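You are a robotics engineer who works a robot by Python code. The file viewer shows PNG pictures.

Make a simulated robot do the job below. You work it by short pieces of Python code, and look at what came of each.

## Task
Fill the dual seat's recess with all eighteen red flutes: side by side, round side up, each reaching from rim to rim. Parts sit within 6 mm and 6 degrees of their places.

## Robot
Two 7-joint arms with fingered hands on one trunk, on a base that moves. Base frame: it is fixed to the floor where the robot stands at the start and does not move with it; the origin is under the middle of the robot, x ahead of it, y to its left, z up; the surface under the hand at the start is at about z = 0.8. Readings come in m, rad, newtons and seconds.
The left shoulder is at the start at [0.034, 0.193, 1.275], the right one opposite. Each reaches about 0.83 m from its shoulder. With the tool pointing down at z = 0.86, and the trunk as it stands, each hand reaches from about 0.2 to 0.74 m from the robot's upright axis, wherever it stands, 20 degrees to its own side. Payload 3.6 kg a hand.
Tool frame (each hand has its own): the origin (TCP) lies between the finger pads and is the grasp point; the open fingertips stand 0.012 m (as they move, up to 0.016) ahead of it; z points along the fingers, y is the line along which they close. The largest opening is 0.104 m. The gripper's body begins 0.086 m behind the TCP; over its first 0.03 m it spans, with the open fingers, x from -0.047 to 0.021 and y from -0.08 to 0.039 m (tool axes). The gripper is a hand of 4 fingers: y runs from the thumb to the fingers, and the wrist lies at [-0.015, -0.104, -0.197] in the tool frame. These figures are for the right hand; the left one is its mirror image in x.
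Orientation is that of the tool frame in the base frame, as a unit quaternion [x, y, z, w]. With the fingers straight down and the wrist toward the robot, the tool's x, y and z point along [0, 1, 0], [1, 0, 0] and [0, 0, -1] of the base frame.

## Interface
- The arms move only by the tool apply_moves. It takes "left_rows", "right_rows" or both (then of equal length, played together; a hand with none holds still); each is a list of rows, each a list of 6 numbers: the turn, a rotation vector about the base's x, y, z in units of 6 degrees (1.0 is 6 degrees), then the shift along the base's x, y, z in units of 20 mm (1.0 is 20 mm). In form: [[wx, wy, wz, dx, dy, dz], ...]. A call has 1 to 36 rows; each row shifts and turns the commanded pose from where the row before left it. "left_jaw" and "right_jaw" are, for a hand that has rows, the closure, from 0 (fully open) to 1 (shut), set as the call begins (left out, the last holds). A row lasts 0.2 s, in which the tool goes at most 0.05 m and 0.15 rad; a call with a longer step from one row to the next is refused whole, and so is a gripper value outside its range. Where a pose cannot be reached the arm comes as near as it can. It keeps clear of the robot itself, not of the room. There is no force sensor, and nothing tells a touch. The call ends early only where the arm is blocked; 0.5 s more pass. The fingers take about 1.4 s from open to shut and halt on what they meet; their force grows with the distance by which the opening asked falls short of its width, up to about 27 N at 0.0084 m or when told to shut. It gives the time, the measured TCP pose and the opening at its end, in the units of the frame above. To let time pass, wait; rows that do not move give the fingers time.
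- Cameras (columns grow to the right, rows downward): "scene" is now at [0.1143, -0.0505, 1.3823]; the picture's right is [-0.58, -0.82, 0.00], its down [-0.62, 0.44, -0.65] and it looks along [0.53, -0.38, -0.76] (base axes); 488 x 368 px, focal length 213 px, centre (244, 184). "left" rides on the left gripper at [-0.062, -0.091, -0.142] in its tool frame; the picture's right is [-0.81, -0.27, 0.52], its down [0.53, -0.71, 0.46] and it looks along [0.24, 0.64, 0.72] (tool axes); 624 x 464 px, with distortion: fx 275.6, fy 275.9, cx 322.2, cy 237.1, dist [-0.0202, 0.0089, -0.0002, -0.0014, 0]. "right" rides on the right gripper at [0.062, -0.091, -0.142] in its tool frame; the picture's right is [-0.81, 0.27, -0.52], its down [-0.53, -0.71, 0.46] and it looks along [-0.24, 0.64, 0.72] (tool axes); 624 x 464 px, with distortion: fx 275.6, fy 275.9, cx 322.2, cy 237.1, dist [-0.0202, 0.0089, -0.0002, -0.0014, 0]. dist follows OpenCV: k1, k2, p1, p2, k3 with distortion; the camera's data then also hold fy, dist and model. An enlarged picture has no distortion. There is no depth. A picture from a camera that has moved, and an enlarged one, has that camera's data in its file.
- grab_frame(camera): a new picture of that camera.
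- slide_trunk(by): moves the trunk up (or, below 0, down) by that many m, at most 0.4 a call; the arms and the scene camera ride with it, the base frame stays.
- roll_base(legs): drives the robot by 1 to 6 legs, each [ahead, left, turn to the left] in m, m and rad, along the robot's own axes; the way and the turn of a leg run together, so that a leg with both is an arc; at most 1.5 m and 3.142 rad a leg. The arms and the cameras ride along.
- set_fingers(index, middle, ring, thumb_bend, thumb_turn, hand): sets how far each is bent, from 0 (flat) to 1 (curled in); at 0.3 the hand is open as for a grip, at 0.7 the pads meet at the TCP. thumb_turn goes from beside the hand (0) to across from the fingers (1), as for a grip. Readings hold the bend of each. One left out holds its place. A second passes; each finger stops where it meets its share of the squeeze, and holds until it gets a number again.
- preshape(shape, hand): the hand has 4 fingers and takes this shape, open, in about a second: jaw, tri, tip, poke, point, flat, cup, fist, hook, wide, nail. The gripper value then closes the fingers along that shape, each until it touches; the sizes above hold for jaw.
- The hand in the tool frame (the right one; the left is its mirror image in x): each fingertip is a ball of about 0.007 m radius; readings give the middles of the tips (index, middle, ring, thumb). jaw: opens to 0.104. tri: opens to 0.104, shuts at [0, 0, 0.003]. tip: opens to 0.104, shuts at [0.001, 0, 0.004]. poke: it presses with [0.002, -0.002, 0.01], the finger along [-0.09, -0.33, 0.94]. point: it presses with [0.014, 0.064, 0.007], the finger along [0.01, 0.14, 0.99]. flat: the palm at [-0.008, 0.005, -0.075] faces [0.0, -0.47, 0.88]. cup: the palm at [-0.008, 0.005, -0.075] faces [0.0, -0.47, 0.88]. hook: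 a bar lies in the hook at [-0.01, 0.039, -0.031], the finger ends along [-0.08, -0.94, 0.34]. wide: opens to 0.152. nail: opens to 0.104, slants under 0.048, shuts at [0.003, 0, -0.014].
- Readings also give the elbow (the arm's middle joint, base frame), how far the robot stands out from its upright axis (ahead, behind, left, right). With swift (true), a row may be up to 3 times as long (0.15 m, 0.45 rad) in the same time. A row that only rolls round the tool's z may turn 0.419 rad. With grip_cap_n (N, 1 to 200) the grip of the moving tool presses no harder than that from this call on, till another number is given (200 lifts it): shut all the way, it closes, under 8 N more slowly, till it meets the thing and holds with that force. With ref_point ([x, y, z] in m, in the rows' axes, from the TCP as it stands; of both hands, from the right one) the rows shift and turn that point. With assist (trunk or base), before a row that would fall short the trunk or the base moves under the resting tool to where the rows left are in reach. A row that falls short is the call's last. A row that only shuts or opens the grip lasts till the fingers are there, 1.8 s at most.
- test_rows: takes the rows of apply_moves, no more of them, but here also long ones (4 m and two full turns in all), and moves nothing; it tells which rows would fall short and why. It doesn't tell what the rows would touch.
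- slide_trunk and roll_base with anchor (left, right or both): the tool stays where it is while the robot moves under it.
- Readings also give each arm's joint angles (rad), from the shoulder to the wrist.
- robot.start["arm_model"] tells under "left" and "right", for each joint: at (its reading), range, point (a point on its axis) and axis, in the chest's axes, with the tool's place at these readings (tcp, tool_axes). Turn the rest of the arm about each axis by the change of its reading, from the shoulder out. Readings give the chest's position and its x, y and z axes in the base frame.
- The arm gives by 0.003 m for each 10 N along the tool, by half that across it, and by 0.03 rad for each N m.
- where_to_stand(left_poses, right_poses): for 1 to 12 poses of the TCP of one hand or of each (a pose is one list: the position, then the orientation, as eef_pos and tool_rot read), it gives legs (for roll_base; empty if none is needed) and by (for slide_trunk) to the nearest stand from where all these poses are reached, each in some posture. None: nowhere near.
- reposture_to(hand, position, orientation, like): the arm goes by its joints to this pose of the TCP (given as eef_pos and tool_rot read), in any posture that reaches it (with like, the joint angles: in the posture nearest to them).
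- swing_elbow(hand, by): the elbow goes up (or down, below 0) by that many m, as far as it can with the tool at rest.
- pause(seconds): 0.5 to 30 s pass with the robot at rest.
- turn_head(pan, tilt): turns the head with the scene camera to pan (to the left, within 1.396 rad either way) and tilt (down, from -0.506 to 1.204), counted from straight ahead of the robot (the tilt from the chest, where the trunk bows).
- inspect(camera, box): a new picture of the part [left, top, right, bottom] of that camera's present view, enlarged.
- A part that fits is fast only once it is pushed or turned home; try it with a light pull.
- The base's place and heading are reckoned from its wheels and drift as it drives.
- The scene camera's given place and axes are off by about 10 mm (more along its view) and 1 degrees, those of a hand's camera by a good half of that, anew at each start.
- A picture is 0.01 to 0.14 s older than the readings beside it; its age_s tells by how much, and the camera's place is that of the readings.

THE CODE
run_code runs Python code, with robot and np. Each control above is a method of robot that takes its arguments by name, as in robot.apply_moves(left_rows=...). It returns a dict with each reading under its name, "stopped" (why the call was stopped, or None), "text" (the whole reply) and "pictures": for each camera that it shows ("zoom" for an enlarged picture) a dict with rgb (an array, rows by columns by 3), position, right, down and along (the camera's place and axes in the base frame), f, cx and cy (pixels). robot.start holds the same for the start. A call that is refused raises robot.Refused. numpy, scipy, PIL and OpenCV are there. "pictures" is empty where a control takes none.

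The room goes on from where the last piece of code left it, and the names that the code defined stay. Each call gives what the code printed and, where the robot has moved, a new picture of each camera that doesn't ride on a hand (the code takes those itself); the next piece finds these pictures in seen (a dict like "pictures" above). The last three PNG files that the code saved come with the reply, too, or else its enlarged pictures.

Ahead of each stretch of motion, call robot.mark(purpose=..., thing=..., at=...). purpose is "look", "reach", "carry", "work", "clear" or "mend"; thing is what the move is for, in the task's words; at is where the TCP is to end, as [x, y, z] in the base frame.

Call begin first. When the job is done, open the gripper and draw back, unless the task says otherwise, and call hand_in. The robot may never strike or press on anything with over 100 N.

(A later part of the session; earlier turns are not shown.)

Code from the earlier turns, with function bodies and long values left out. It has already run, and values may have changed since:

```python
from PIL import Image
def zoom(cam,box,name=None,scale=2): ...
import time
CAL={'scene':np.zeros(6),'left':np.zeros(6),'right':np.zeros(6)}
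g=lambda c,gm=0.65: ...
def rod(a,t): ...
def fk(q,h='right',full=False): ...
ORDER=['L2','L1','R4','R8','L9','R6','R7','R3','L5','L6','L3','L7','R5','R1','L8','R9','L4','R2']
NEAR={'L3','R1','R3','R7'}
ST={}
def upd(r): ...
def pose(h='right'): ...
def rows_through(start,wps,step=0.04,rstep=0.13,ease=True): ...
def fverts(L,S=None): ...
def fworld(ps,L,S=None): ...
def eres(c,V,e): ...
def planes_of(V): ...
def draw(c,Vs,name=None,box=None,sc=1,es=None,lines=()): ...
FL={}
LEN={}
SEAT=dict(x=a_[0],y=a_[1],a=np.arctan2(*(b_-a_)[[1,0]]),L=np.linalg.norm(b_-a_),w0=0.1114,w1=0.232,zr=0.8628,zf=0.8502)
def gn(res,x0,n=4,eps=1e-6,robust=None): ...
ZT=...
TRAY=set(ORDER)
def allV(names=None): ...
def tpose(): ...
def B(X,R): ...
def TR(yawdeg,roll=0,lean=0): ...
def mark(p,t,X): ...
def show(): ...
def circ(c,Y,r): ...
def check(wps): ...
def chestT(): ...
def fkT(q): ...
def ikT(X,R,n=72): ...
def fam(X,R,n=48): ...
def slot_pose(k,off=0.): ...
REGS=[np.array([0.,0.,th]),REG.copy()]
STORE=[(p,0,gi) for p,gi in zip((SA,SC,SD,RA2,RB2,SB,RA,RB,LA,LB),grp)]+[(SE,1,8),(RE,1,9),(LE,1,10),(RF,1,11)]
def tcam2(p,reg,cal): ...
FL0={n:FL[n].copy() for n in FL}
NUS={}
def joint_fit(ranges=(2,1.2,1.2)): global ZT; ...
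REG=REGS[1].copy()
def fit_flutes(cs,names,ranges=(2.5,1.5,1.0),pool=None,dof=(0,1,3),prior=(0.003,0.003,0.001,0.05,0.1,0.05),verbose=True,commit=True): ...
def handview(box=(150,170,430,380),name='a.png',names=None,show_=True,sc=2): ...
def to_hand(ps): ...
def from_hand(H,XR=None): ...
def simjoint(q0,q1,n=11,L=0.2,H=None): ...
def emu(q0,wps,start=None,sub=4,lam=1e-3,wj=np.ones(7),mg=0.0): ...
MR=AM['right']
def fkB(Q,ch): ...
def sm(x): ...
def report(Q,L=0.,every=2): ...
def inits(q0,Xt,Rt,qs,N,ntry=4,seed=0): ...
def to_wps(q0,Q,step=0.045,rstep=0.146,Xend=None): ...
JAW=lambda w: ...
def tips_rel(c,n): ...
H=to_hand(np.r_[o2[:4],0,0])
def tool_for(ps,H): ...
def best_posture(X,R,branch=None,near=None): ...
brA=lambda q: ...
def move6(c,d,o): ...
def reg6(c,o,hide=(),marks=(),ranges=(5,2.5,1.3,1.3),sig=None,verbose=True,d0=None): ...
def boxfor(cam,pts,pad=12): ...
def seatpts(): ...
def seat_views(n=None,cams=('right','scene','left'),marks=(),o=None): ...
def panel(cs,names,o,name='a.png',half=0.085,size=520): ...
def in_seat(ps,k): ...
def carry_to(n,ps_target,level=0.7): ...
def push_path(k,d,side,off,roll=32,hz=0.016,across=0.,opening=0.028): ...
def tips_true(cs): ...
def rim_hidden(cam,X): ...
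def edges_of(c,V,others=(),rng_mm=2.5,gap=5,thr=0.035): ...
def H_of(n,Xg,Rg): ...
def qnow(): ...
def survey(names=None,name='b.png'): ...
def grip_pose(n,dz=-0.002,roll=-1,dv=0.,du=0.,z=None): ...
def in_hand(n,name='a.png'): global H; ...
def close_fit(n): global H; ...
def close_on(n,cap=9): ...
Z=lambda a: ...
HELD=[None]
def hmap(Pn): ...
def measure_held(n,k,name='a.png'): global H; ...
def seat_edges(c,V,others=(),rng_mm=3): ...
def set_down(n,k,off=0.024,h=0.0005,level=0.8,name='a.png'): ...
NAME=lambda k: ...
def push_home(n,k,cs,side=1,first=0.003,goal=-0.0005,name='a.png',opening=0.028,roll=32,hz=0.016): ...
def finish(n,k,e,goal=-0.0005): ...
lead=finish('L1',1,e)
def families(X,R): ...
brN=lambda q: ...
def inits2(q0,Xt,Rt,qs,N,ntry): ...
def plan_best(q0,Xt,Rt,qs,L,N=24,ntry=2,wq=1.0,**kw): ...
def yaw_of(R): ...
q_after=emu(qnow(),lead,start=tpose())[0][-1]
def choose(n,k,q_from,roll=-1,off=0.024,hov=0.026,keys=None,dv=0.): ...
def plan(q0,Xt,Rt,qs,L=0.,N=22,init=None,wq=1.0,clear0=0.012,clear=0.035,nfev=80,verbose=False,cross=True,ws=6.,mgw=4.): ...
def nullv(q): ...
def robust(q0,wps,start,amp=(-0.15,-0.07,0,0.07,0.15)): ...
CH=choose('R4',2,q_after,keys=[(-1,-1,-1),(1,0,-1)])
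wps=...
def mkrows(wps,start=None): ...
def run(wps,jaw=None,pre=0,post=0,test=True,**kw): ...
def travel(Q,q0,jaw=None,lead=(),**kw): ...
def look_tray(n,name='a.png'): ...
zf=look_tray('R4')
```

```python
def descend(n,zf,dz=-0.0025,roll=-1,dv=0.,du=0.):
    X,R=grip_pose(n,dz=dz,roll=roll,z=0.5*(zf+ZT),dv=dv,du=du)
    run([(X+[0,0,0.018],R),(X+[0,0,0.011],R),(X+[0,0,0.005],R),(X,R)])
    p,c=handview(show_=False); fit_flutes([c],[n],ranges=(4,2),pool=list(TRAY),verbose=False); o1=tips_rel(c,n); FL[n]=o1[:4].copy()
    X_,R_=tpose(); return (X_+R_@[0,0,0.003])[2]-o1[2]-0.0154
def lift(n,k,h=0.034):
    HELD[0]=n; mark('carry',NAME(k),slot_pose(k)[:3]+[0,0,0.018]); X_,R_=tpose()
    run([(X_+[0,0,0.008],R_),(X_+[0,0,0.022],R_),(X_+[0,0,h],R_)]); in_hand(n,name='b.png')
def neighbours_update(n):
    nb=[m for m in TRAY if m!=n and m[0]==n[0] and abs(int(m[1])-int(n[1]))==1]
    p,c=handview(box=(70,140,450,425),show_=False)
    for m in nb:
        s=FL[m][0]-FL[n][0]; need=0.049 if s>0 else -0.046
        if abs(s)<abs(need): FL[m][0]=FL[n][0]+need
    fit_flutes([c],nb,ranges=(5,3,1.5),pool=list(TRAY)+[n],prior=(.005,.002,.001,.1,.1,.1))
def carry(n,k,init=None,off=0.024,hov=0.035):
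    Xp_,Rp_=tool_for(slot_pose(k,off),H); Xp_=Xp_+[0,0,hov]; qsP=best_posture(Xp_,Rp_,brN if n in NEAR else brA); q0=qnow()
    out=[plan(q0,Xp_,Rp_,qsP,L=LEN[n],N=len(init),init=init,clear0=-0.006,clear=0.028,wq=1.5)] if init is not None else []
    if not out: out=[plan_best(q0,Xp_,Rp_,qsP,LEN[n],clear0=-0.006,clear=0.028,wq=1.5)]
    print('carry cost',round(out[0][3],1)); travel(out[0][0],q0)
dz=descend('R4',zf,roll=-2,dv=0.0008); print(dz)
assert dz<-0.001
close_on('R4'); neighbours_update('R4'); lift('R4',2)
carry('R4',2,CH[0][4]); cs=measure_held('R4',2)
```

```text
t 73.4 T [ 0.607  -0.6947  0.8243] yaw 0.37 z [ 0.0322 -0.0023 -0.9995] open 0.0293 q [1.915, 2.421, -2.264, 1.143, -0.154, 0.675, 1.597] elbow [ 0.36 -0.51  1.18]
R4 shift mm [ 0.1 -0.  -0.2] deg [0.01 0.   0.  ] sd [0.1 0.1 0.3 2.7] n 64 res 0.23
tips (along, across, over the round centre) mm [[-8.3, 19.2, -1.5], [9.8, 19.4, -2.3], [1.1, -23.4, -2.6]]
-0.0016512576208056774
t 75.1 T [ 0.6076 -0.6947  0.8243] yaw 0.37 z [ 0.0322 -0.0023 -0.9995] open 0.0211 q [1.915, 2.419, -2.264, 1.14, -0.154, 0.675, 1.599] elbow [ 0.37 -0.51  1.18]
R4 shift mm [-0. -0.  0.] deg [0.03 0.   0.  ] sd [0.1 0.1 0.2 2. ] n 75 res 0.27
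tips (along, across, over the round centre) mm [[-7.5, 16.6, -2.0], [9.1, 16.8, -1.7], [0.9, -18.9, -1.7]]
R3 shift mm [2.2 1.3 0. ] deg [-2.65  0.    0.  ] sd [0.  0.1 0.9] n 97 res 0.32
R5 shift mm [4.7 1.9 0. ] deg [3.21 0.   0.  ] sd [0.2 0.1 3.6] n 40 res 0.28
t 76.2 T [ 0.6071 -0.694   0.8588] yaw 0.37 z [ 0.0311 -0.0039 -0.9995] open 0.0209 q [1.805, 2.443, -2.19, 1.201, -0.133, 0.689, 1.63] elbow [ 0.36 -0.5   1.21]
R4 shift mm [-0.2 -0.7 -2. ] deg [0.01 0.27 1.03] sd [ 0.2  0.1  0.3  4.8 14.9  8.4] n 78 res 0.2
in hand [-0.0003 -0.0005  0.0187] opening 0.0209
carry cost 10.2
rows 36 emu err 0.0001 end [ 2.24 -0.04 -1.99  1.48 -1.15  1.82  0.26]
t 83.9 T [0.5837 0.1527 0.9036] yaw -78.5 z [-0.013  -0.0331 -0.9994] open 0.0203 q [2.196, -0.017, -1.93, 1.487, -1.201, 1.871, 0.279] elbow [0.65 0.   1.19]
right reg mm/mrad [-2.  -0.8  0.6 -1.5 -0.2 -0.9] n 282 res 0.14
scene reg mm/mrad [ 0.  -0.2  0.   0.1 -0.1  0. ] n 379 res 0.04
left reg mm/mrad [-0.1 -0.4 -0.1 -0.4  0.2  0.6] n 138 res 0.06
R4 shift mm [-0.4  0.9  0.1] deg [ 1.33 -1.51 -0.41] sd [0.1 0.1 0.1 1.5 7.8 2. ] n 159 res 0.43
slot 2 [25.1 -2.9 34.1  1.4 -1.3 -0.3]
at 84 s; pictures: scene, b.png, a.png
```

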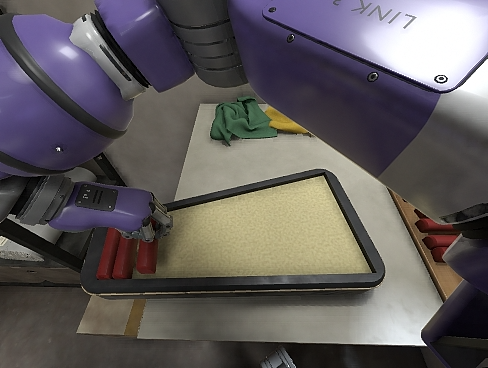

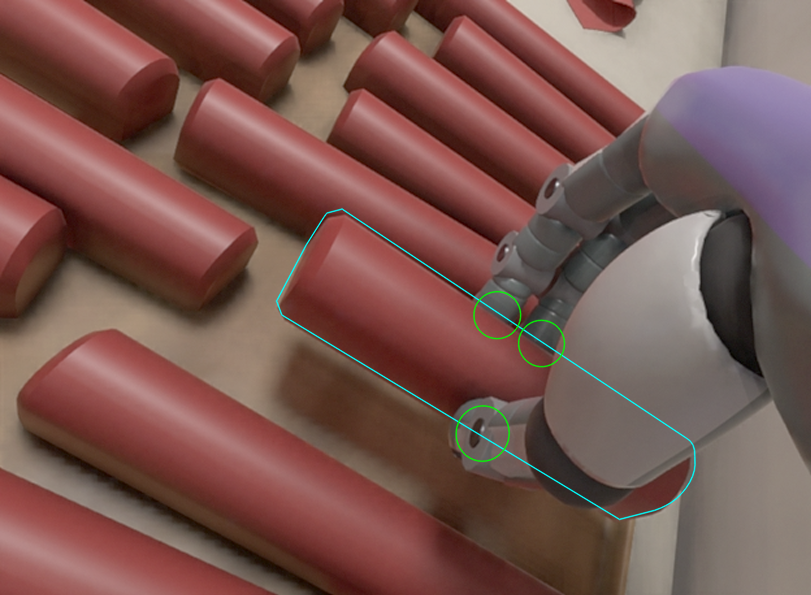

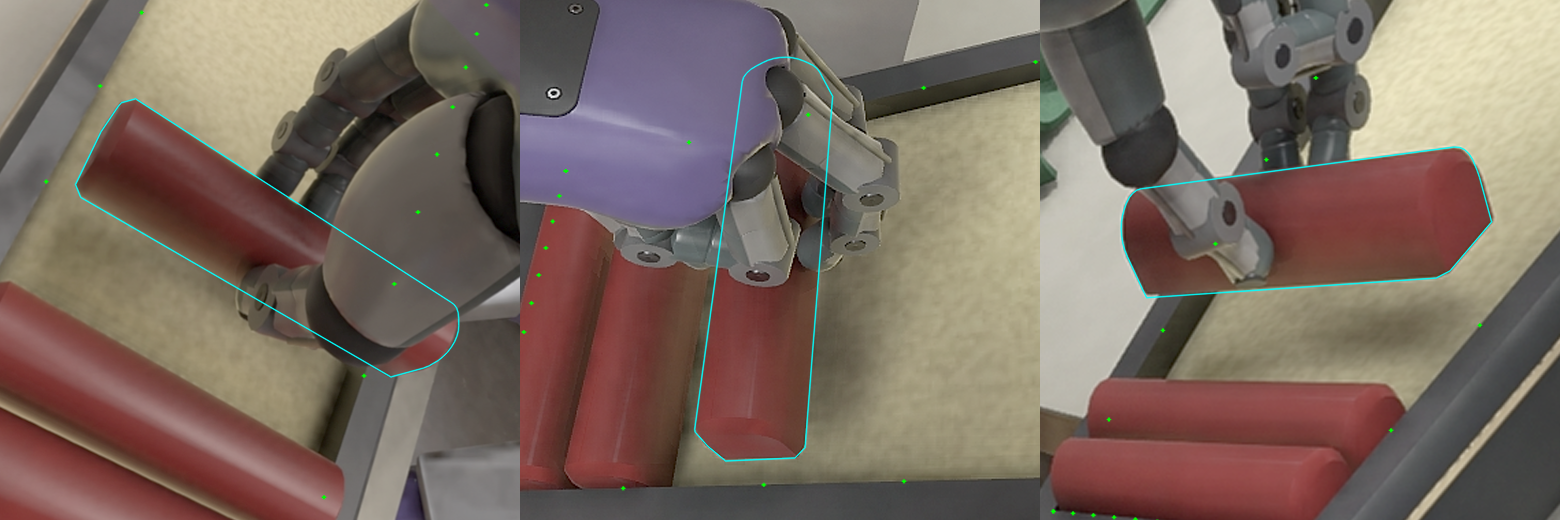

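```python
cs=set_down('R4',2,name=None); e=in_seat(FL['R4'],2); assert abs(e[2])<2.5
e,cs=push_home('R4',2,cs,first=0.0015)
assert -3<e[0]<7 and abs(e[3])<3
lead=finish('R4',2,e)
q_after=emu(qnow(),lead,start=tpose())[0][-1]
t0=time.time(); CH=choose('R8',3,q_after); print(time.time()-t0)
```

```text
t 84.9 T [0.5878 0.1547 0.8712] yaw -80.12 z [-0.0052 -0.0472 -0.9989] open 0.0203 q [2.077, -0.03, -1.923, 1.408, -1.295, 1.888, 0.283] elbow [0.65 0.01 1.16]
right reg mm/mrad [-1.2 -3.  -1.9  0.2 -0.1 -0.7] n 291 res 0.11
scene reg mm/mrad [ 0.1 -0.2 -0.   0.1 -0.   0. ] n 371 res 0.05
left reg mm/mrad [ 0.  -0.4 -0.  -0.3  0.2  0.5] n 128 res 0.06
R4 shift mm [ 2.4 -0.5  0.4] deg [-0.25 -0.05 -0.33] sd [0.1 0.1 0.1 1.9 9.6 2.7] n 119 res 0.38
down 2 [24.9  2.2  0.9 -0.3 -0.  -0.3]
t 87.5 T [0.5829 0.1753 0.8839] yaw -80.16 z [-0.0936  0.5176 -0.8505] open 0.0284 q [2.11, 0.328, -1.812, 1.911, -1.564, 1.424, 0.442] elbow [ 0.71 -0.09  1.17]
right reg mm/mrad [-2.3 -0.6 -0.2 -0.9  0.1 -0. ] n 186 res 0.06
scene reg mm/mrad [ 0.1 -0.1 -0.   0.1 -0.1  0.1] n 373 res 0.05
left reg mm/mrad [-0.  -0.2 -0.  -0.3  0.1  0.4] n 109 res 0.07
R4 shift mm [0.  1.9 0. ] deg [0.63 0.   0.  ] sd [0.1 0.  1.2] n 95 res 0.32
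pushed 2 [-0.4  0.4  0.   0.6  0.   0. ] tips [[18.1, 8.8, 17.4], [19.2, -8.0, 17.7], [-17.1, 0.0, 42.1]]
place posture [ 2.37 -0.02 -2.14  1.61 -1.04  1.65  0.27] 0.36
(1, 0, 1) cost 10.4 15.1 rows 36 42 turn 275 pick [ 1.11  1.72 -2.37  0.81  1.11  0.82  1.38] m 0.2 place [ 2.15  0.08 -1.88  1.61 -1.26  1.89  0.37]
(-1, -1, -1) cost 6.2 5.9 rows 22 21 turn -76 pick [ 1.34  1.77 -2.45  0.81 -2.22 -0.77 -1.71] m 0.11 place [ 2.21  0.06 -1.96  1.61 -1.2   1.82  0.35]
(1, 0, -1) cost 9.5 9.2 rows 36 35 turn 271 pick [ 2.29  2.11 -2.17  0.81 -0.78  0.73  2.15] m 0.39 place [ 2.24  0.04 -1.99  1.61 -1.17  1.78  0.33]
(-1, 0, 1) cost 14.8 13.3 rows 44 42 turn 277 pick [ 2.45  2.16 -2.06  0.81  2.06 -0.82 -0.9 ] m 0.41 place [ 2.41 -0.05 -2.19  1.61 -1.    1.61  0.24]
36.88843512535095
at 88 s; pictures: scene, a.png
```

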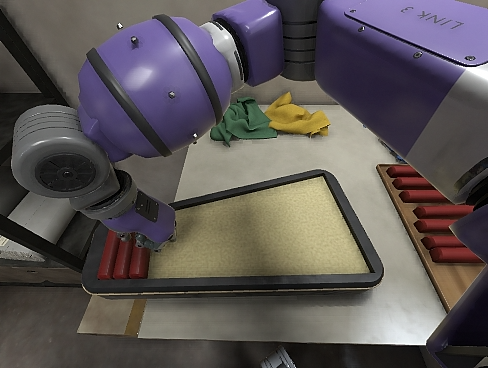

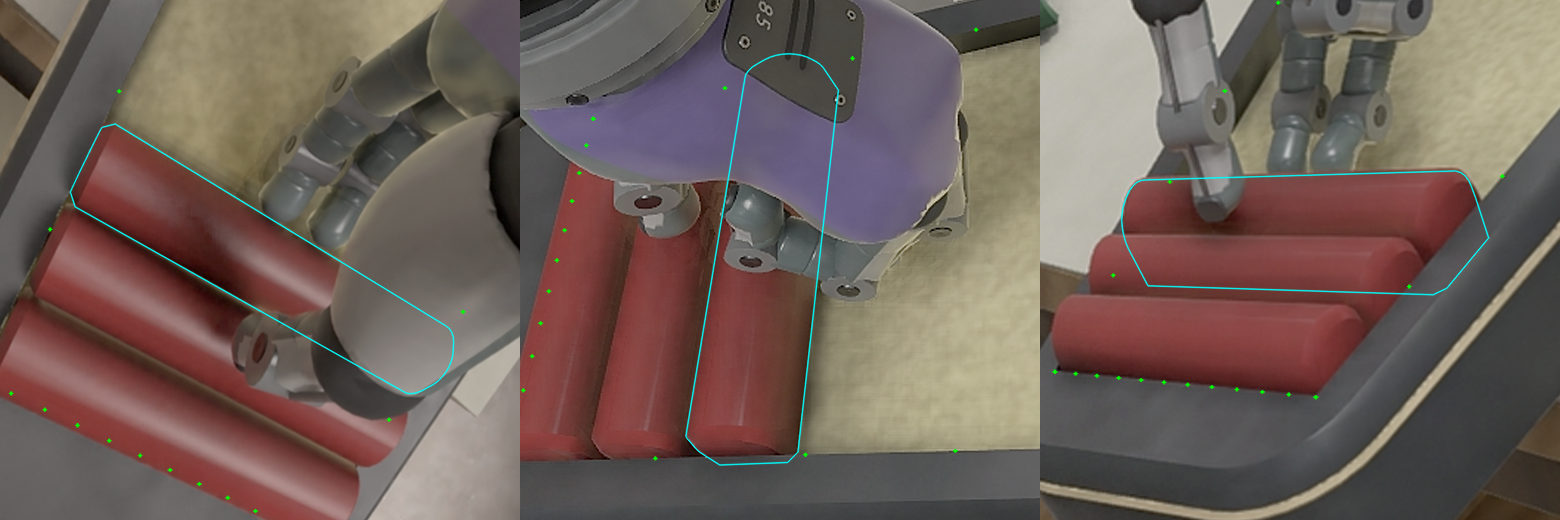

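```python
report(CH[0][3],0,3)
mark('reach',NAME(3),grip_pose('R8')[0])
travel(CH[0][3],q_after,lead=lead)
survey(); zf=look_tray('R8')
```

```text
0 [0.6   0.134 0.907] yaw -77 z [-0.11  0.46 -0.88] clr 0.031 q [ 2.17  0.44 -1.8   2.   -1.5   1.5   0.35] el [ 0.72 -0.12  1.19]
3 [0.656 0.029 0.914] yaw -68 z [-0.15  0.33 -0.93] clr 0.039 q [ 2.25  0.75 -1.88  2.16 -1.52  1.62  0.05] el [ 0.73 -0.22  1.2 ]
6 [ 0.712 -0.082  0.916] yaw -60 z [-0.15  0.24 -0.96] clr 0.04 q [ 2.33  1.13 -1.99  2.29 -1.71  1.71 -0.35] el [ 0.7  -0.33  1.19]
9 [ 0.759 -0.194  0.91 ] yaw -51 z [-0.11  0.14 -0.98] clr 0.034 q [ 2.38  1.51 -2.06  2.32 -2.02  1.75 -0.83] el [ 0.63 -0.43  1.17]
12 [ 0.786 -0.304  0.891] yaw -41 z [ 0.01  0.03 -1.  ] clr 0.065 q [ 2.3   1.9  -2.05  2.33 -2.43  1.57 -1.3 ] el [ 0.53 -0.49  1.13]
15 [ 0.79  -0.413  0.882] yaw -27 z [ 0.16 -0.04 -0.99] clr 0.034 q [ 2.16  2.27 -2.01  2.24 -2.67  1.04 -1.7 ] el [ 0.42 -0.51  1.13]
18 [ 0.783 -0.52   0.882] yaw -13 z [ 0.2  -0.05 -0.98] clr 0.034 q [ 1.88  2.37 -1.93  1.92 -2.47  0.37 -2.08] el [ 0.39 -0.51  1.19]
21 [ 0.775 -0.625  0.864] yaw -6 z [ 0.12 -0.04 -0.99] clr 0.016 q [ 1.32  2.12 -1.98  1.41 -2.3  -0.31 -1.97] el [ 0.49 -0.49  1.25]
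23 [ 0.768 -0.691  0.85 ] yaw -3 z [ 0.02 -0.   -1.  ] clr 0.002 q [ 1.22  1.85 -2.25  0.87 -2.34 -0.74 -1.66] el [ 0.55 -0.48  1.2 ]
rows 24 emu err 0.0001 end [ 1.16  1.83 -2.24  0.87 -2.27 -0.76 -1.68]
t 92.8 T [ 0.7668 -0.6921  0.8473] yaw -2.93 z [ 0.0158  0.0084 -0.9998] open 0.0284 q [1.169, 1.817, -2.272, 0.852, -2.246, -0.782, -1.682] elbow [ 0.56 -0.48  1.2 ]
seat check [ 0.2 -0.3 -0.1  0.2  0.   0.1] {0: [-0.1, -0.5, 0.5], 1: [-0.1, -0.2, 0.0], 2: [-0.3, 0.4, 0.6]}
R8 shift mm [-0.3  0.   0.6] deg [0.1 0.  0. ] sd [0.2 0.1 0.3 2.1] n 53 res 0.12
tips (along, across, over the round centre) mm [[-8.8, 20.0, 19.6], [6.5, 21.9, 22.0], [0.0, -23.0, 21.3]]
R9 spacing 38.0 yaw -0.1
R7 spacing -38.1 yaw 180.1
at 93 s; pictures: scene, b.png, a.png
```

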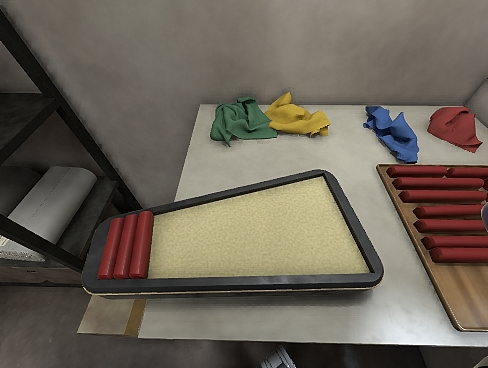

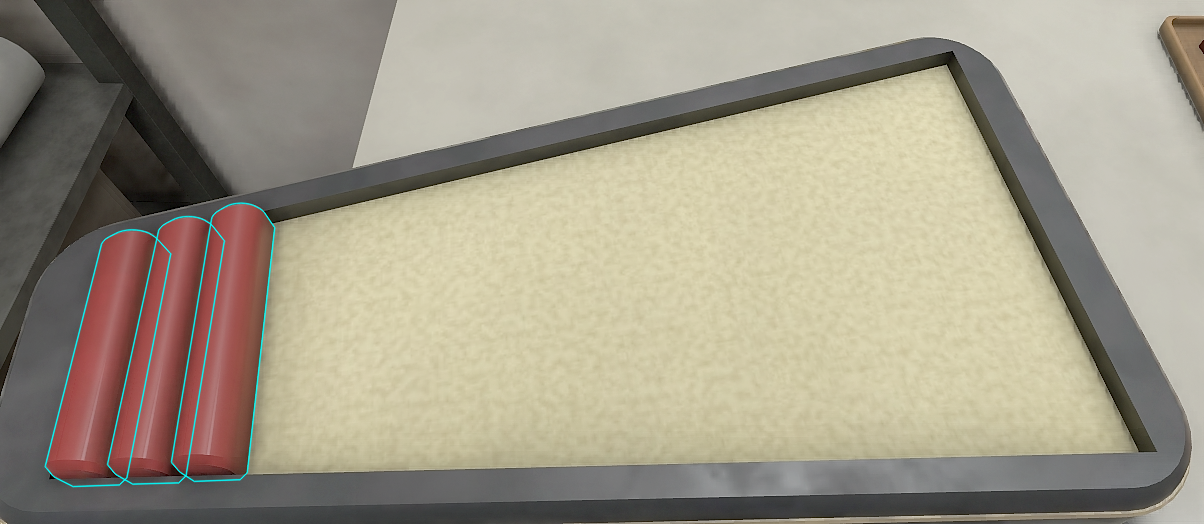

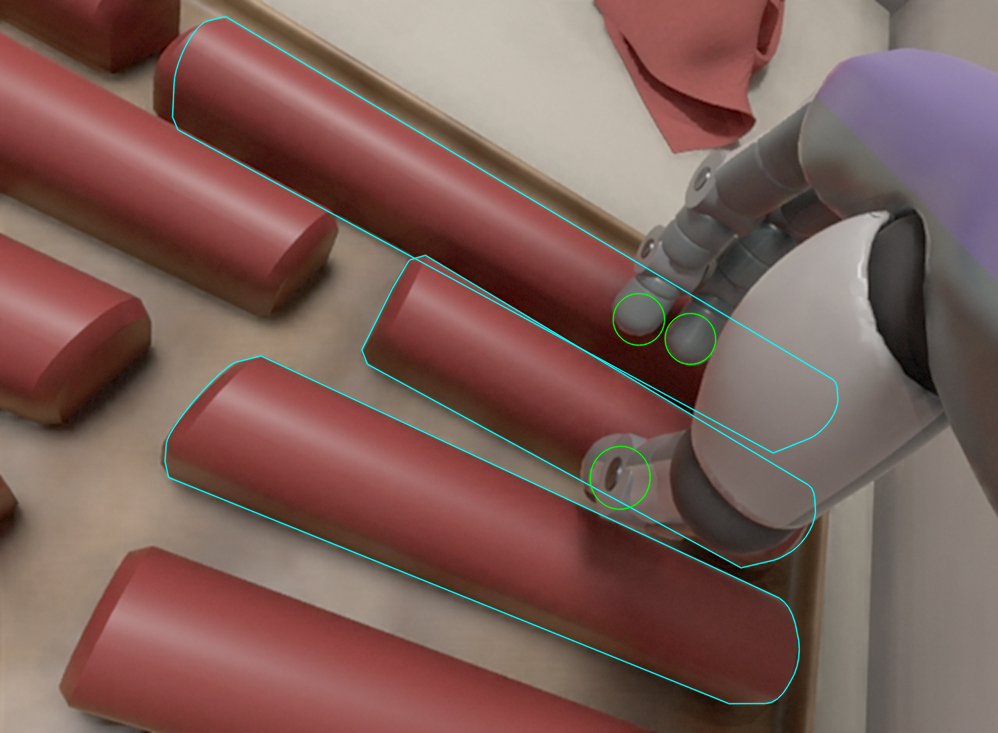

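```python
for k,n in enumerate(ORDER): LEN[n]=SEAT['w0']+(SEAT['w1']-SEAT['w0'])*(k+.5)/18-0.0017
def mitre_score(n,cs,base,pool):
    out=[]
    for flip in (0,1):
        ps=np.r_[base[n][:4],0,0]; ps[3]+=flip*np.pi; oth=[planes_of(fworld(base[m],LEN[m])) for m in pool if m!=n and abs(base[m][0]-base[n][0])<0.1]
        for rg_ in (4,3,2):
            V=fworld(ps,LEN[n]); E=[(c,edges_of(c,V,oth,rg_,gap=3)) for c in cs]; E=[(c,e) for c,e in E if e]; m=sum(len(e['I']) for _,e in E)
            if m<8: break
            def full(x): q=ps.copy(); q[[0,1,3]]=x; return q
            x,sd,r_=gn(lambda x:np.concatenate([eres(c,fworld(full(x),LEN[n]),e) for c,e in E]+[(x-ps[[0,1,3]])/[.003,.003,.05]]),ps[[0,1,3]],n=2,robust=m); ps=full(x)
        V=fworld(ps,LEN[n]); d=np.concatenate([(eres(c,V,e)/e['w']/e['sc'])[np.sign(fverts(LEN[n])[e['I'],0])==np.sign(fverts(LEN[n])[e['J'],0])] for c,e in E]) if E else np.zeros(1)
        out.append((round(float(np.mean(np.minimum(abs(d),2))),2),len(d),ps))
    return out
CS0=[tcam2(p,REGS[si],CAL[p['cam']]+NUS[gi]) for p,si,gi in STORE]
for n in ORDER[3:]:
    o=mitre_score(n,CS0,FL0,ORDER); print(n,'near' if n in NEAR else 'far ','as assumed',o[0][:2],'flipped',o[1][:2])
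p,c=handview(box=(70,140,450,425),show_=False)
for n in ('R9','R8','R7','R6','L8'):
    o=mitre_score(n,[c],FL,list(TRAY)); print(n,'close view: as assumed',o[0][:2],'flipped',o[1][:2])
z9=zoom('right',[140,135,240,210]); Image.fromarray(g(z9['rgb'])).save('a.png')
```

```text
R8 far  as assumed (0.23, 81) flipped (0.36, 59)
L9 far  as assumed (0.32, 174) flipped (0.51, 123)
R6 far  as assumed (0.23, 128) flipped (0.46, 102)
R7 near as assumed (0.15, 87) flipped (0.55, 69)
R3 near as assumed (0.22, 175) flipped (0.84, 122)
L5 far  as assumed (0.29, 190) flipped (0.46, 153)
L6 far  as assumed (0.24, 155) flipped (0.42, 129)
L3 near as assumed (0.19, 236) flipped (0.66, 154)
L7 far  as assumed (0.29, 160) flipped (0.5, 110)
R5 far  as assumed (0.21, 73) flipped (0.33, 47)
R1 near as assumed (0.18, 111) flipped (0.71, 68)
L8 far  as assumed (0.29, 184) flipped (0.58, 130)
R9 far  as assumed (0.75, 29) flipped (0.33, 81)
L4 far  as assumed (0.21, 174) flipped (0.48, 153)
R2 far  as assumed (0.14, 167) flipped (0.62, 118)
R9 close view: as assumed (0.64, 15) flipped (0.41, 27)
R8 close view: as assumed (0.13, 35) flipped (0.48, 18)
R7 close view: as assumed (0.29, 66) flipped (0.78, 36)
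R6 close view: as assumed (0.16, 41) flipped (1.05, 21)
L8 close view: as assumed (0.27, 16) flipped (0.83, 8)
at 93 s; pictures: a.png
```

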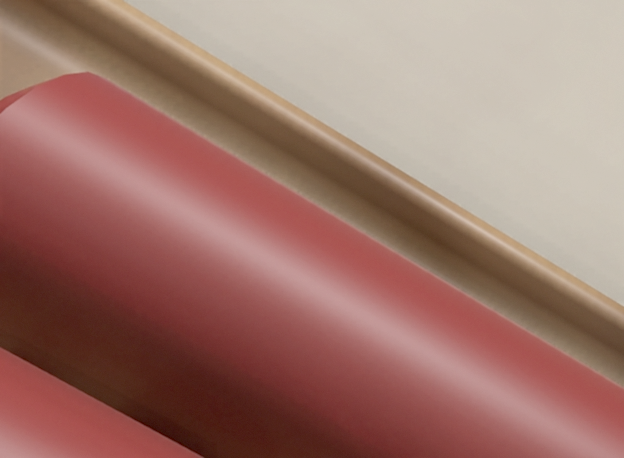

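```python
NEAR.add('R9'); FL['R9']=mitre_score('R9',[c],FL,list(TRAY))[1][2][:4]; FL0['R9']=mitre_score('R9',CS0,FL0,ORDER)[1][2][:4]
dz=descend('R8',zf,dz=-0.0035,roll=2,dv=-0.0008); print(dz)
assert dz<-0.001
close_on('R8'); neighbours_update('R8'); lift('R8',3)
carry('R8',3,CH[0][4]); cs=measure_held('R8',3)
```

```text
t 94.0 T [ 0.7708 -0.6925  0.835 ] yaw -3.0 z [-0.0049 -0.0137 -0.9999] open 0.028 q [1.175, 1.744, -2.36, 0.782, -2.18, -0.796, -1.679] elbow [ 0.57 -0.48  1.18]
OFF BY 0.013027513967711913
R8 shift mm [ 0.7  0.  -1.4] deg [-0.38  0.    0.  ] sd [0.1 0.1 0.3 2.1] n 57 res 0.15
tips (along, across, over the round centre) mm [[-7.9, 22.8, 8.1], [9.1, 21.7, 10.6], [1.0, -20.1, 10.8]]
0.010342038804771882
Traceback (most recent call last):
  File "code71", line 4, in <module>
    assert dz<-0.001
           ^^^^^^^^^
AssertionError
at 94 s; pictures: scene, 487_zoom.png
```

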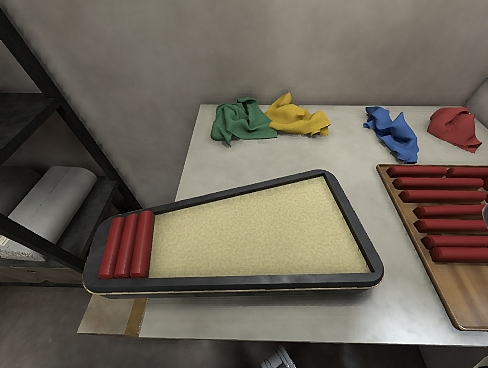

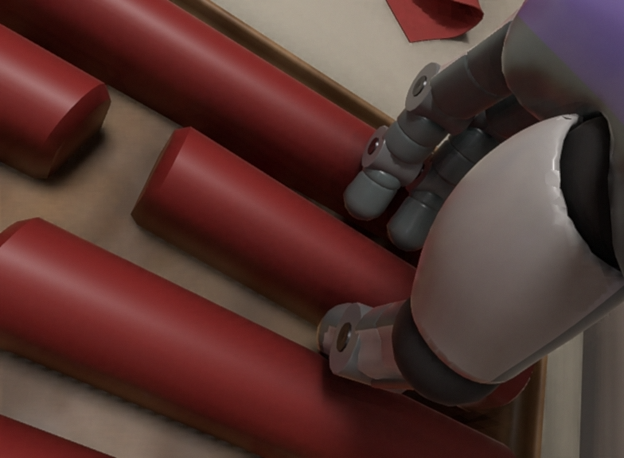

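```python
print(robot.test_rows(right_rows=[[0.]*6])['text']); Xb,Rb=pose(); print(np.array(ST['right_fingertips'])@Rb.T+Xb, ST['right_fingertips'])
print({k:v for k,v in ST.items() if 'left' not in k})
zf=look_tray('R8')
```

```text
every row is in reach
right fingertips at the last pose, as now bent (base frame): [[0.474, -0.934, 0.819], [0.466, -0.95, 0.82], [0.438, -0.954, 0.88], [0.432, -0.924, 0.821]]
[[ 0.476  -0.9365  0.8298]
 [ 0.4678 -0.9514  0.8322]
 [ 0.4373 -0.9547  0.8913]
 [ 0.4334 -0.9264  0.8325]] [[0.0085, 0.02, 0.005], [-0.0085, 0.0189, 0.0028], [-0.0252, -0.0076, -0.0559], [-0.0004, -0.0229, 0.0026]]
{'stopped': None, 'time': 94.0, 'right_eef_pos': [0.4543, -0.9357, 0.835], 'right_tool_rot': [0.844, 0.537, -0.007, 0.002], 'right_opening': 0.028, 'right_shape': 'tri', 'right_bend': [0.6, 0.61, 0.95, 0.59, 1.0], 'right_fingertips': [[0.0085, 0.02, 0.005], [-0.0085, 0.0189, 0.0028], [-0.0252, -0.0076, -0.0559], [-0.0004, -0.0229, 0.0026]], 'right_joint angles': [1.175, 1.744, -2.36, 0.782, -2.18, -0.796, -1.679], 'right_elbow': [0.3455, -0.661, 1.1794], 'robot x, y, heading': [0.1996, -0.1752, 0.223], 'stands out': [0.399, 0.26, 0.624, 0.854], 'chest position': [0.2509, -0.1601, 1.1755], 'chest axes': [[0.8591, 0.1946, -0.4735], [-0.222, 0.975, -0.0021], [0.4612, 0.1069, 0.8808]], 'head pan, tilt': [-0.599, 0.901], "right joints allow a turn about the tool's z of": [0.873, 0.0], 'right hand out of reach, approached as far as the arm can': 'row 4 (row 4: joint 2, 7 at its end (1 is at the shoulder); short by 0.009 m and 0.0 rad)'}
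R8 shift mm [ 0.1 -0.  -0.1] deg [-0.02  0.    0.  ] sd [0.1 0.1 0.3 2.7] n 49 res 0.19
tips (along, across, over the round centre) mm [[-7.8, 22.7, 8.3], [9.1, 21.6, 10.7], [1.0, -20.2, 11.0]]
R9 spacing 39.1 yaw 180.4
R7 spacing -39.5 yaw 179.9
at 94 s; pictures: scene, a.png
```

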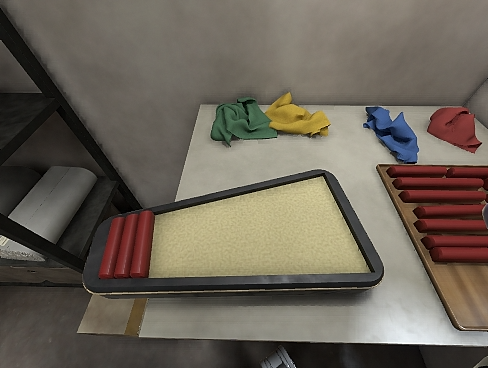

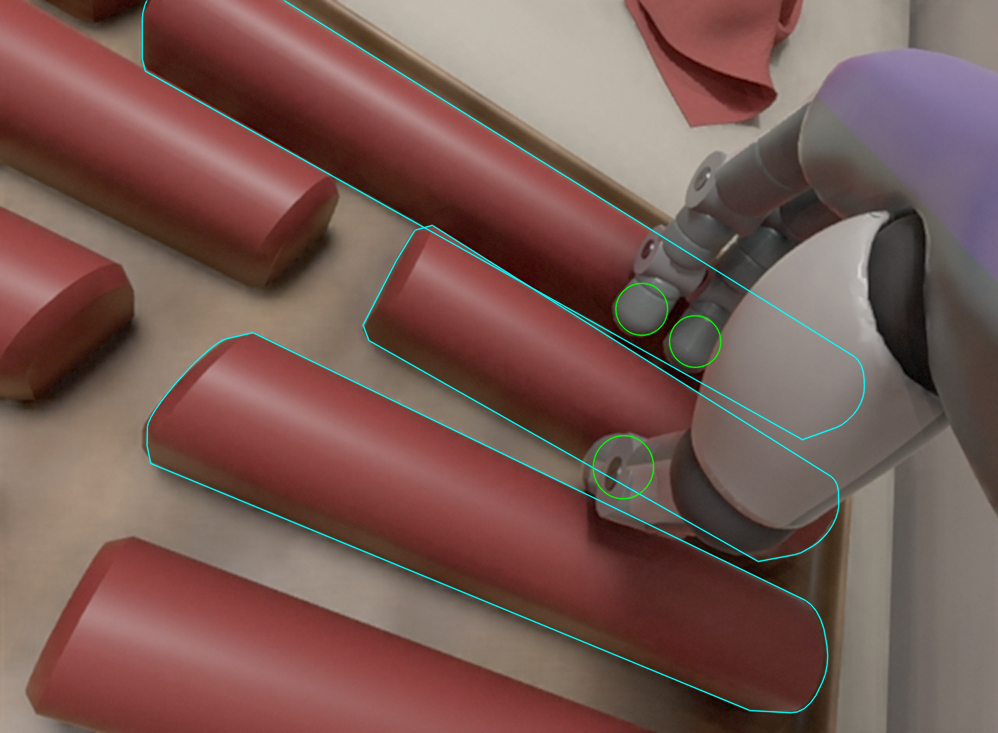

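```python
def upd(r):
    for k in [k for k in ST if 'reach' in k or 'allow' in k]: ST.pop(k)
    ST.update({k:v for k,v in r.items() if k not in('pictures','text')})
    if r.get('stopped'): print('STOPPED:',r['stopped'])
    for k in r:
        if 'out of reach' in k: print(k,r[k])
    return r
def lag():
    """commanded minus read position of the tips (table axes)"""
    t=robot.test_rows(right_rows=[[0.]*6]); c_=np.array(t['right fingertips at the last pose, as now bent (base frame)']); Xb,Rb=pose()
    return rod([0,0,1],-REG[2])@(c_-(np.array(ST['right_fingertips'])@Rb.T+Xb)).mean(0)
lg=lag(); print(lg)
X,R=grip_pose('R8',dz=0.0095,roll=2,z=zf); X_,R_=tpose()
mark('mend',NAME(3),grip_pose('R8')[0])
r=run([(X_+(X-X_-lg)*0.7,R_),(X-lg,R_)],jaw=JAW(0.035),post=1); print(lag())
zf=look_tray('R8')
```

```text
[-0.0017  0.0012 -0.0115]
t 95.2 T [ 0.7689 -0.6931  0.8325] yaw -2.83 z [-0.0295 -0.0036 -0.9996] open 0.0365 q [1.141, 1.756, -2.309, 0.792, -2.234, -0.787, -1.644] elbow [ 0.56 -0.48  1.18]
OFF BY 0.013053838508585535
[-0.0008  0.0015  0.0013]
R8 shift mm [-0.1 -0.   0.3] deg [0.09 0.   0.  ] sd [0.2 0.1 0.4 3. ] n 42 res 0.23
tips (along, across, over the round centre) mm [[-8.2, 26.5, 6.1], [10.8, 29.9, 5.0], [1.4, -25.0, 8.4]]
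R9 spacing 41.7 yaw 181.2
R7 spacing -41.8 yaw 180.2
at 95 s; pictures: scene, a.png
```

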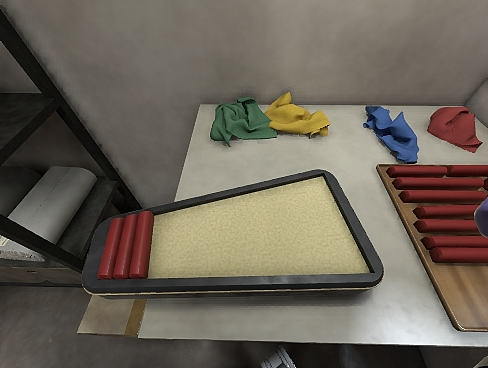

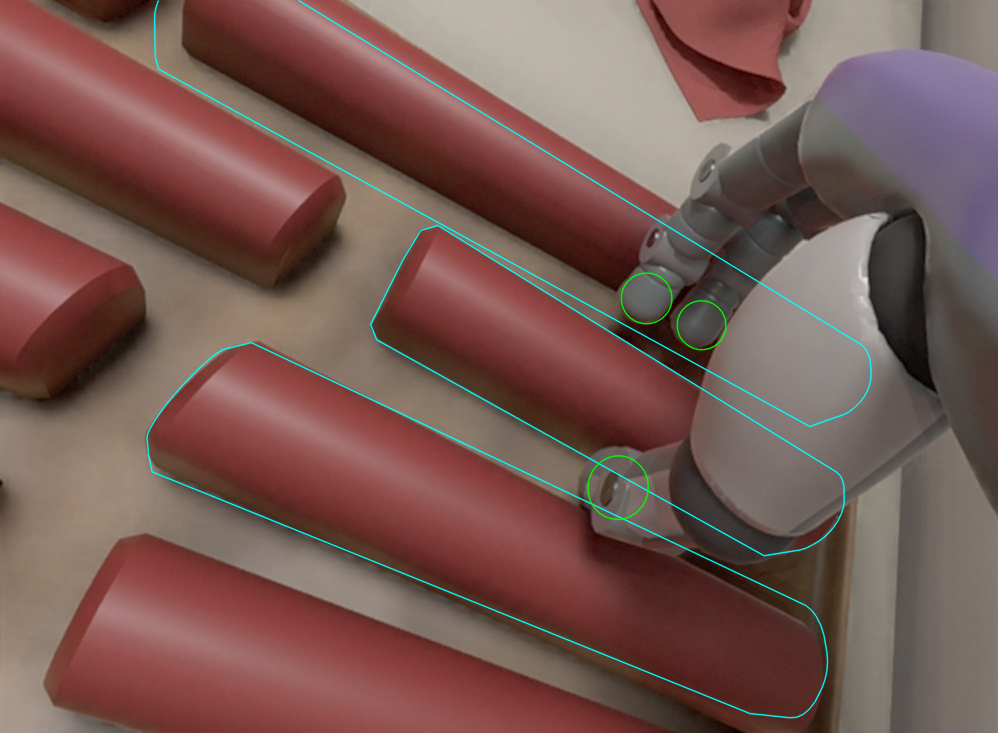

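```python
X,R=grip_pose('R8',dz=-0.0035,roll=1,z=0.5*(zf+ZT)); mark('reach',NAME(3),X)
r=run([(X+[0,0,0.008],R),(X+[0,0,0.004],R),(X,R)],jaw=JAW(0.028))
p,c=handview(show_=False); o1=tips_rel(c,'R8'); FL['R8']=o1[:4].copy(); X_,R_=tpose(); dz=(X_+R_@[0,0,0.003])[2]-o1[2]-0.0154; print(dz,lag())
assert dz<-0.001
close_on('R8'); FL['R9'][0]+=0.009; neighbours_update('R8'); lift('R8',3)
carry('R8',3,CH[0][4]); cs=measure_held('R8',3)
```

```text
t 96.3 T [ 0.7669 -0.6895  0.8235] yaw -2.33 z [-0.0237  0.0045 -0.9997] open 0.0283 q [1.18, 1.717, -2.41, 0.768, -2.145, -0.824, -1.679] elbow [ 0.57 -0.47  1.17]
R8 shift mm [-0.4 -0.4  0. ] deg [0.36 0.   0.  ] sd [0.1 0.1 0.2 2. ] n 60 res 0.24
tips (along, across, over the round centre) mm [[-12.1, 21.1, -2.7], [5.9, 21.2, -2.9], [-2.9, -20.9, -1.1]]
-0.0013774069351006092 [-0.0005 -0.0011 -0.0003]
t 97.8 T [ 0.7669 -0.6896  0.8234] yaw -2.43 z [-0.021   0.005  -0.9998] open 0.0218 q [1.18, 1.717, -2.41, 0.768, -2.145, -0.822, -1.679] elbow [ 0.57 -0.47  1.17]
R8 shift mm [-0.2  0.   0.4] deg [0.12 0.   0.  ] sd [0.1 0.1 0.2 1.7] n 63 res 0.25
tips (along, across, over the round centre) mm [[-11.8, 18.4, -2.8], [5.9, 17.6, -4.2], [-2.8, -17.5, -1.9]]
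R9 shift mm [ 1.6 -1.4  0. ] deg [0.94 0.   0.  ] sd [0.1 0.2 2.3] n 36 res 0.41
R7 shift mm [ 0.8 -0.7  0. ] deg [-2.27  0.    0.  ] sd [0.  0.1 0.9] n 88 res 0.24
t 98.8 T [ 0.7675 -0.6904  0.8584] yaw -2.43 z [-0.0205  0.0022 -0.9998] open 0.0218 q [1.066, 1.829, -2.171, 0.853, -2.313, -0.787, -1.621] elbow [ 0.56 -0.48  1.2 ]
R8 shift mm [-0.5  0.6  0.2] deg [-0.08 -0.96  1.21] sd [ 0.1  0.1  0.3  4.2 13.4  7.5] n 74 res 0.21
in hand [-0.0023 -0.0008  0.0164] opening 0.0218
carry cost 6.1
rows 21 emu err 0.0 end [ 2.23  0.07 -1.98  1.62 -1.2   1.78  0.29]
t 103.6 T [0.5897 0.1259 0.9022] yaw -78.14 z [-0.024   0.0031 -0.9997] open 0.0213 q [2.22, 0.077, -1.967, 1.641, -1.21, 1.782, 0.305] elbow [ 0.67 -0.02  1.21]
right reg mm/mrad [-2.3 -1.7 -1.2 -0.6  0.5 -0.6] n 294 res 0.13
scene reg mm/mrad [ 0.2 -0.2 -0.   0.1 -0.   0. ] n 353 res 0.05
left reg mm/mrad [-0.  -0.4 -0.  -0.3  0.3  0.4] n 107 res 0.06
R8 shift mm [ 0.4 -0.   1.3] deg [ 1.09 -1.04 -0.18] sd [0.1 0.1 0.1 1.5 7.3 1.7] n 174 res 0.46
slot 3 [27.4 -3.4 34.5  1.3 -1.2 -0.5]
at 104 s; pictures: scene, b.png, a.png
```

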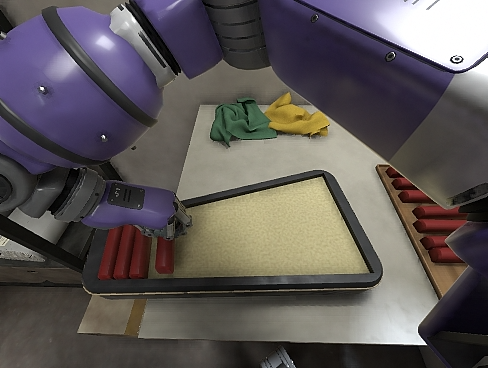

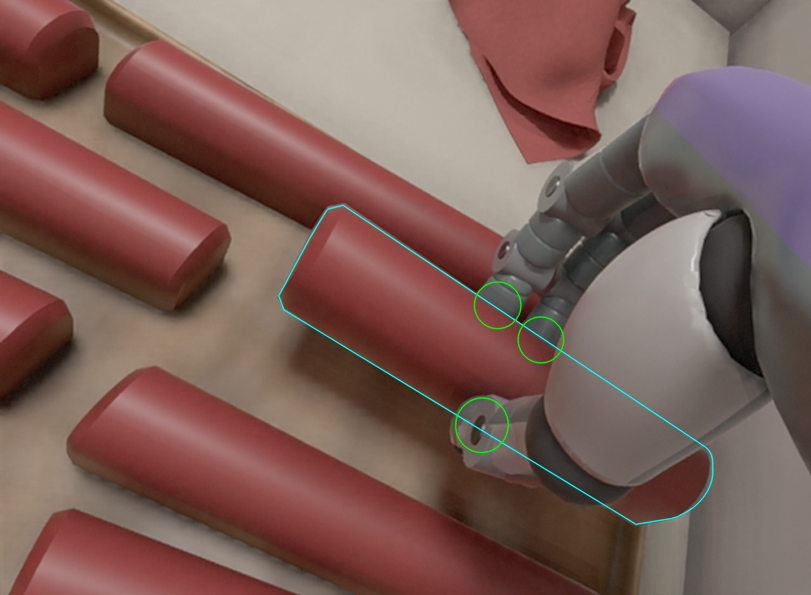

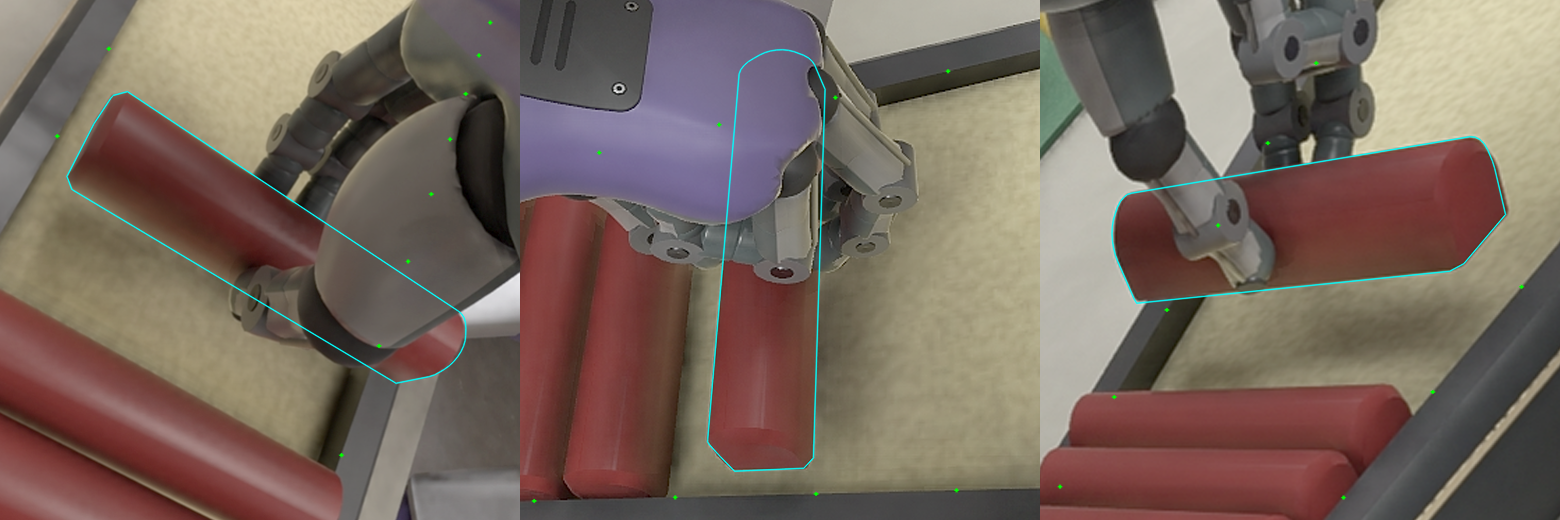

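```python
LOG=[]
def logdev(tag,cs):
    v=cs[0]['d'][:3]-lag(); LOG.append((tag,v)); print('true-commanded',tag,np.round(v*1000,1))
def place(n,k,cs,side=1,off=0.024,first=0.0012,**kw):
    logdev('hover',cs)
    cs=set_down(n,k,off=off,name=None); e=in_seat(FL[n],k); logdev('down',cs); assert abs(e[2])<2.5 and abs(e[5])<2,'not down'
    e,cs=push_home(n,k,cs,side=side,first=first,**kw); logdev('pushed',cs)
    assert -4<e[0]<7 and abs(e[3])<3
    return finish(n,k,e)
lead=place('R8',3,cs)
q_after=emu(qnow(),lead,start=tpose())[0][-1]
CH=choose('L9',4,q_after)
```

```text
true-commanded hover [-1.9 -4.3 -0.9]
t 104.7 T [0.5914 0.131  0.8671] yaw -79.64 z [-0.0098 -0.0091 -0.9999] open 0.0212 q [2.173, 0.031, -2.032, 1.564, -1.232, 1.737, 0.298] elbow [ 0.66 -0.01  1.19]
right reg mm/mrad [-1.8 -1.4 -0.4  0.6 -1.1 -1.2] n 323 res 0.14
scene reg mm/mrad [ 0.2 -0.2 -0.   0.1 -0.  -0. ] n 357 res 0.05
left reg mm/mrad [ 0.  -0.3 -0.  -0.3  0.2  0.4] n 102 res 0.08
R8 shift mm [0.5 1.7 0. ] deg [ 0.67 -0.07 -0.35] sd [0.1 0.1 0.1 1.9 8.6 2.6] n 108 res 0.28
down 3 [22.4  0.8  0.5  0.7 -0.1 -0.3]
true-commanded down [-2.4 -2.2 -1.3]
t 107.4 T [0.5878 0.1478 0.8811] yaw -80.08 z [-0.0928  0.5197 -0.8493] open 0.0268 q [2.213, 0.384, -1.936, 2.009, -1.532, 1.314, 0.454] elbow [ 0.71 -0.11  1.2 ]
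right reg mm/mrad [-1.3 -1.2 -0.6 -2.2  0.   0.6] n 239 res 0.07
scene reg mm/mrad [ 0.1 -0.1  0.   0.1 -0.1  0.1] n 353 res 0.05
left reg mm/mrad [ 0.  -0.3 -0.  -0.2  0.2  0.2] n 75 res 0.06
R8 shift mm [-0.3  0.5  0. ] deg [0.56 0.   0.  ] sd [0.1 0.  1.1] n 109 res 0.42
pushed 3 [ 0.6 -0.2  0.   0.6  0.   0. ] tips [[20.1, 9.5, 15.0], [21.1, -6.7, 15.0], [-14.9, 1.2, 38.3]]
true-commanded pushed [-0.8 -2.7 -2.2]
t 108.0 T [0.5882 0.1506 0.8822] yaw -80.11 z [-0.0904  0.5186 -0.8502] open 0.0268 q [2.211, 0.379, -1.934, 2.002, -1.531, 1.316, 0.452] elbow [ 0.71 -0.1   1.2 ]
place posture [ 2.41  0.03 -2.19  1.72 -1.04  1.58  0.28] 0.38
(1, 0, 1) cost 12.6 15.5 rows 39 41 turn 269 pick [ 0.21  2.07 -1.21  1.76  1.99  0.47  0.42] m 0.49 place [ 2.3   0.09 -2.06  1.72 -1.14  1.7   0.34]
(-1, -1, -1) cost 21.6 22.0 rows 32 28 turn -65 pick [ 0.42  2.04 -1.31  1.76 -1.13 -0.37 -2.84] m 0.17 place [ 2.09  0.18 -1.82  1.72 -1.32  1.94  0.43]
(-1, 0, -1) cost 8.0 8.2 rows 36 35 turn 271 pick [ 1.09  2.01 -1.65  1.76 -0.44 -0.12  2.5 ] m 0.5 place [ 2.24  0.12 -1.99  1.72 -1.2   1.78  0.38]
(-1, 0, 1) cost 9.7 9.8 rows 37 38 turn 276 pick [ 2.06  2.16 -2.06  1.76  1.15 -0.46  0.47] m 0.4 place [ 2.41  0.02 -2.19  1.72 -1.04  1.58  0.28]
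(1, -1, -1) cost 3.4 3.2 rows 16 16 turn -77 pick [ 2.25  2.23 -2.1   1.76 -2.    0.58 -2.78] m 0.22 place [ 2.28  0.1  -2.04  1.72 -1.16  1.73  0.35]
at 108 s; pictures: scene, a.png
```

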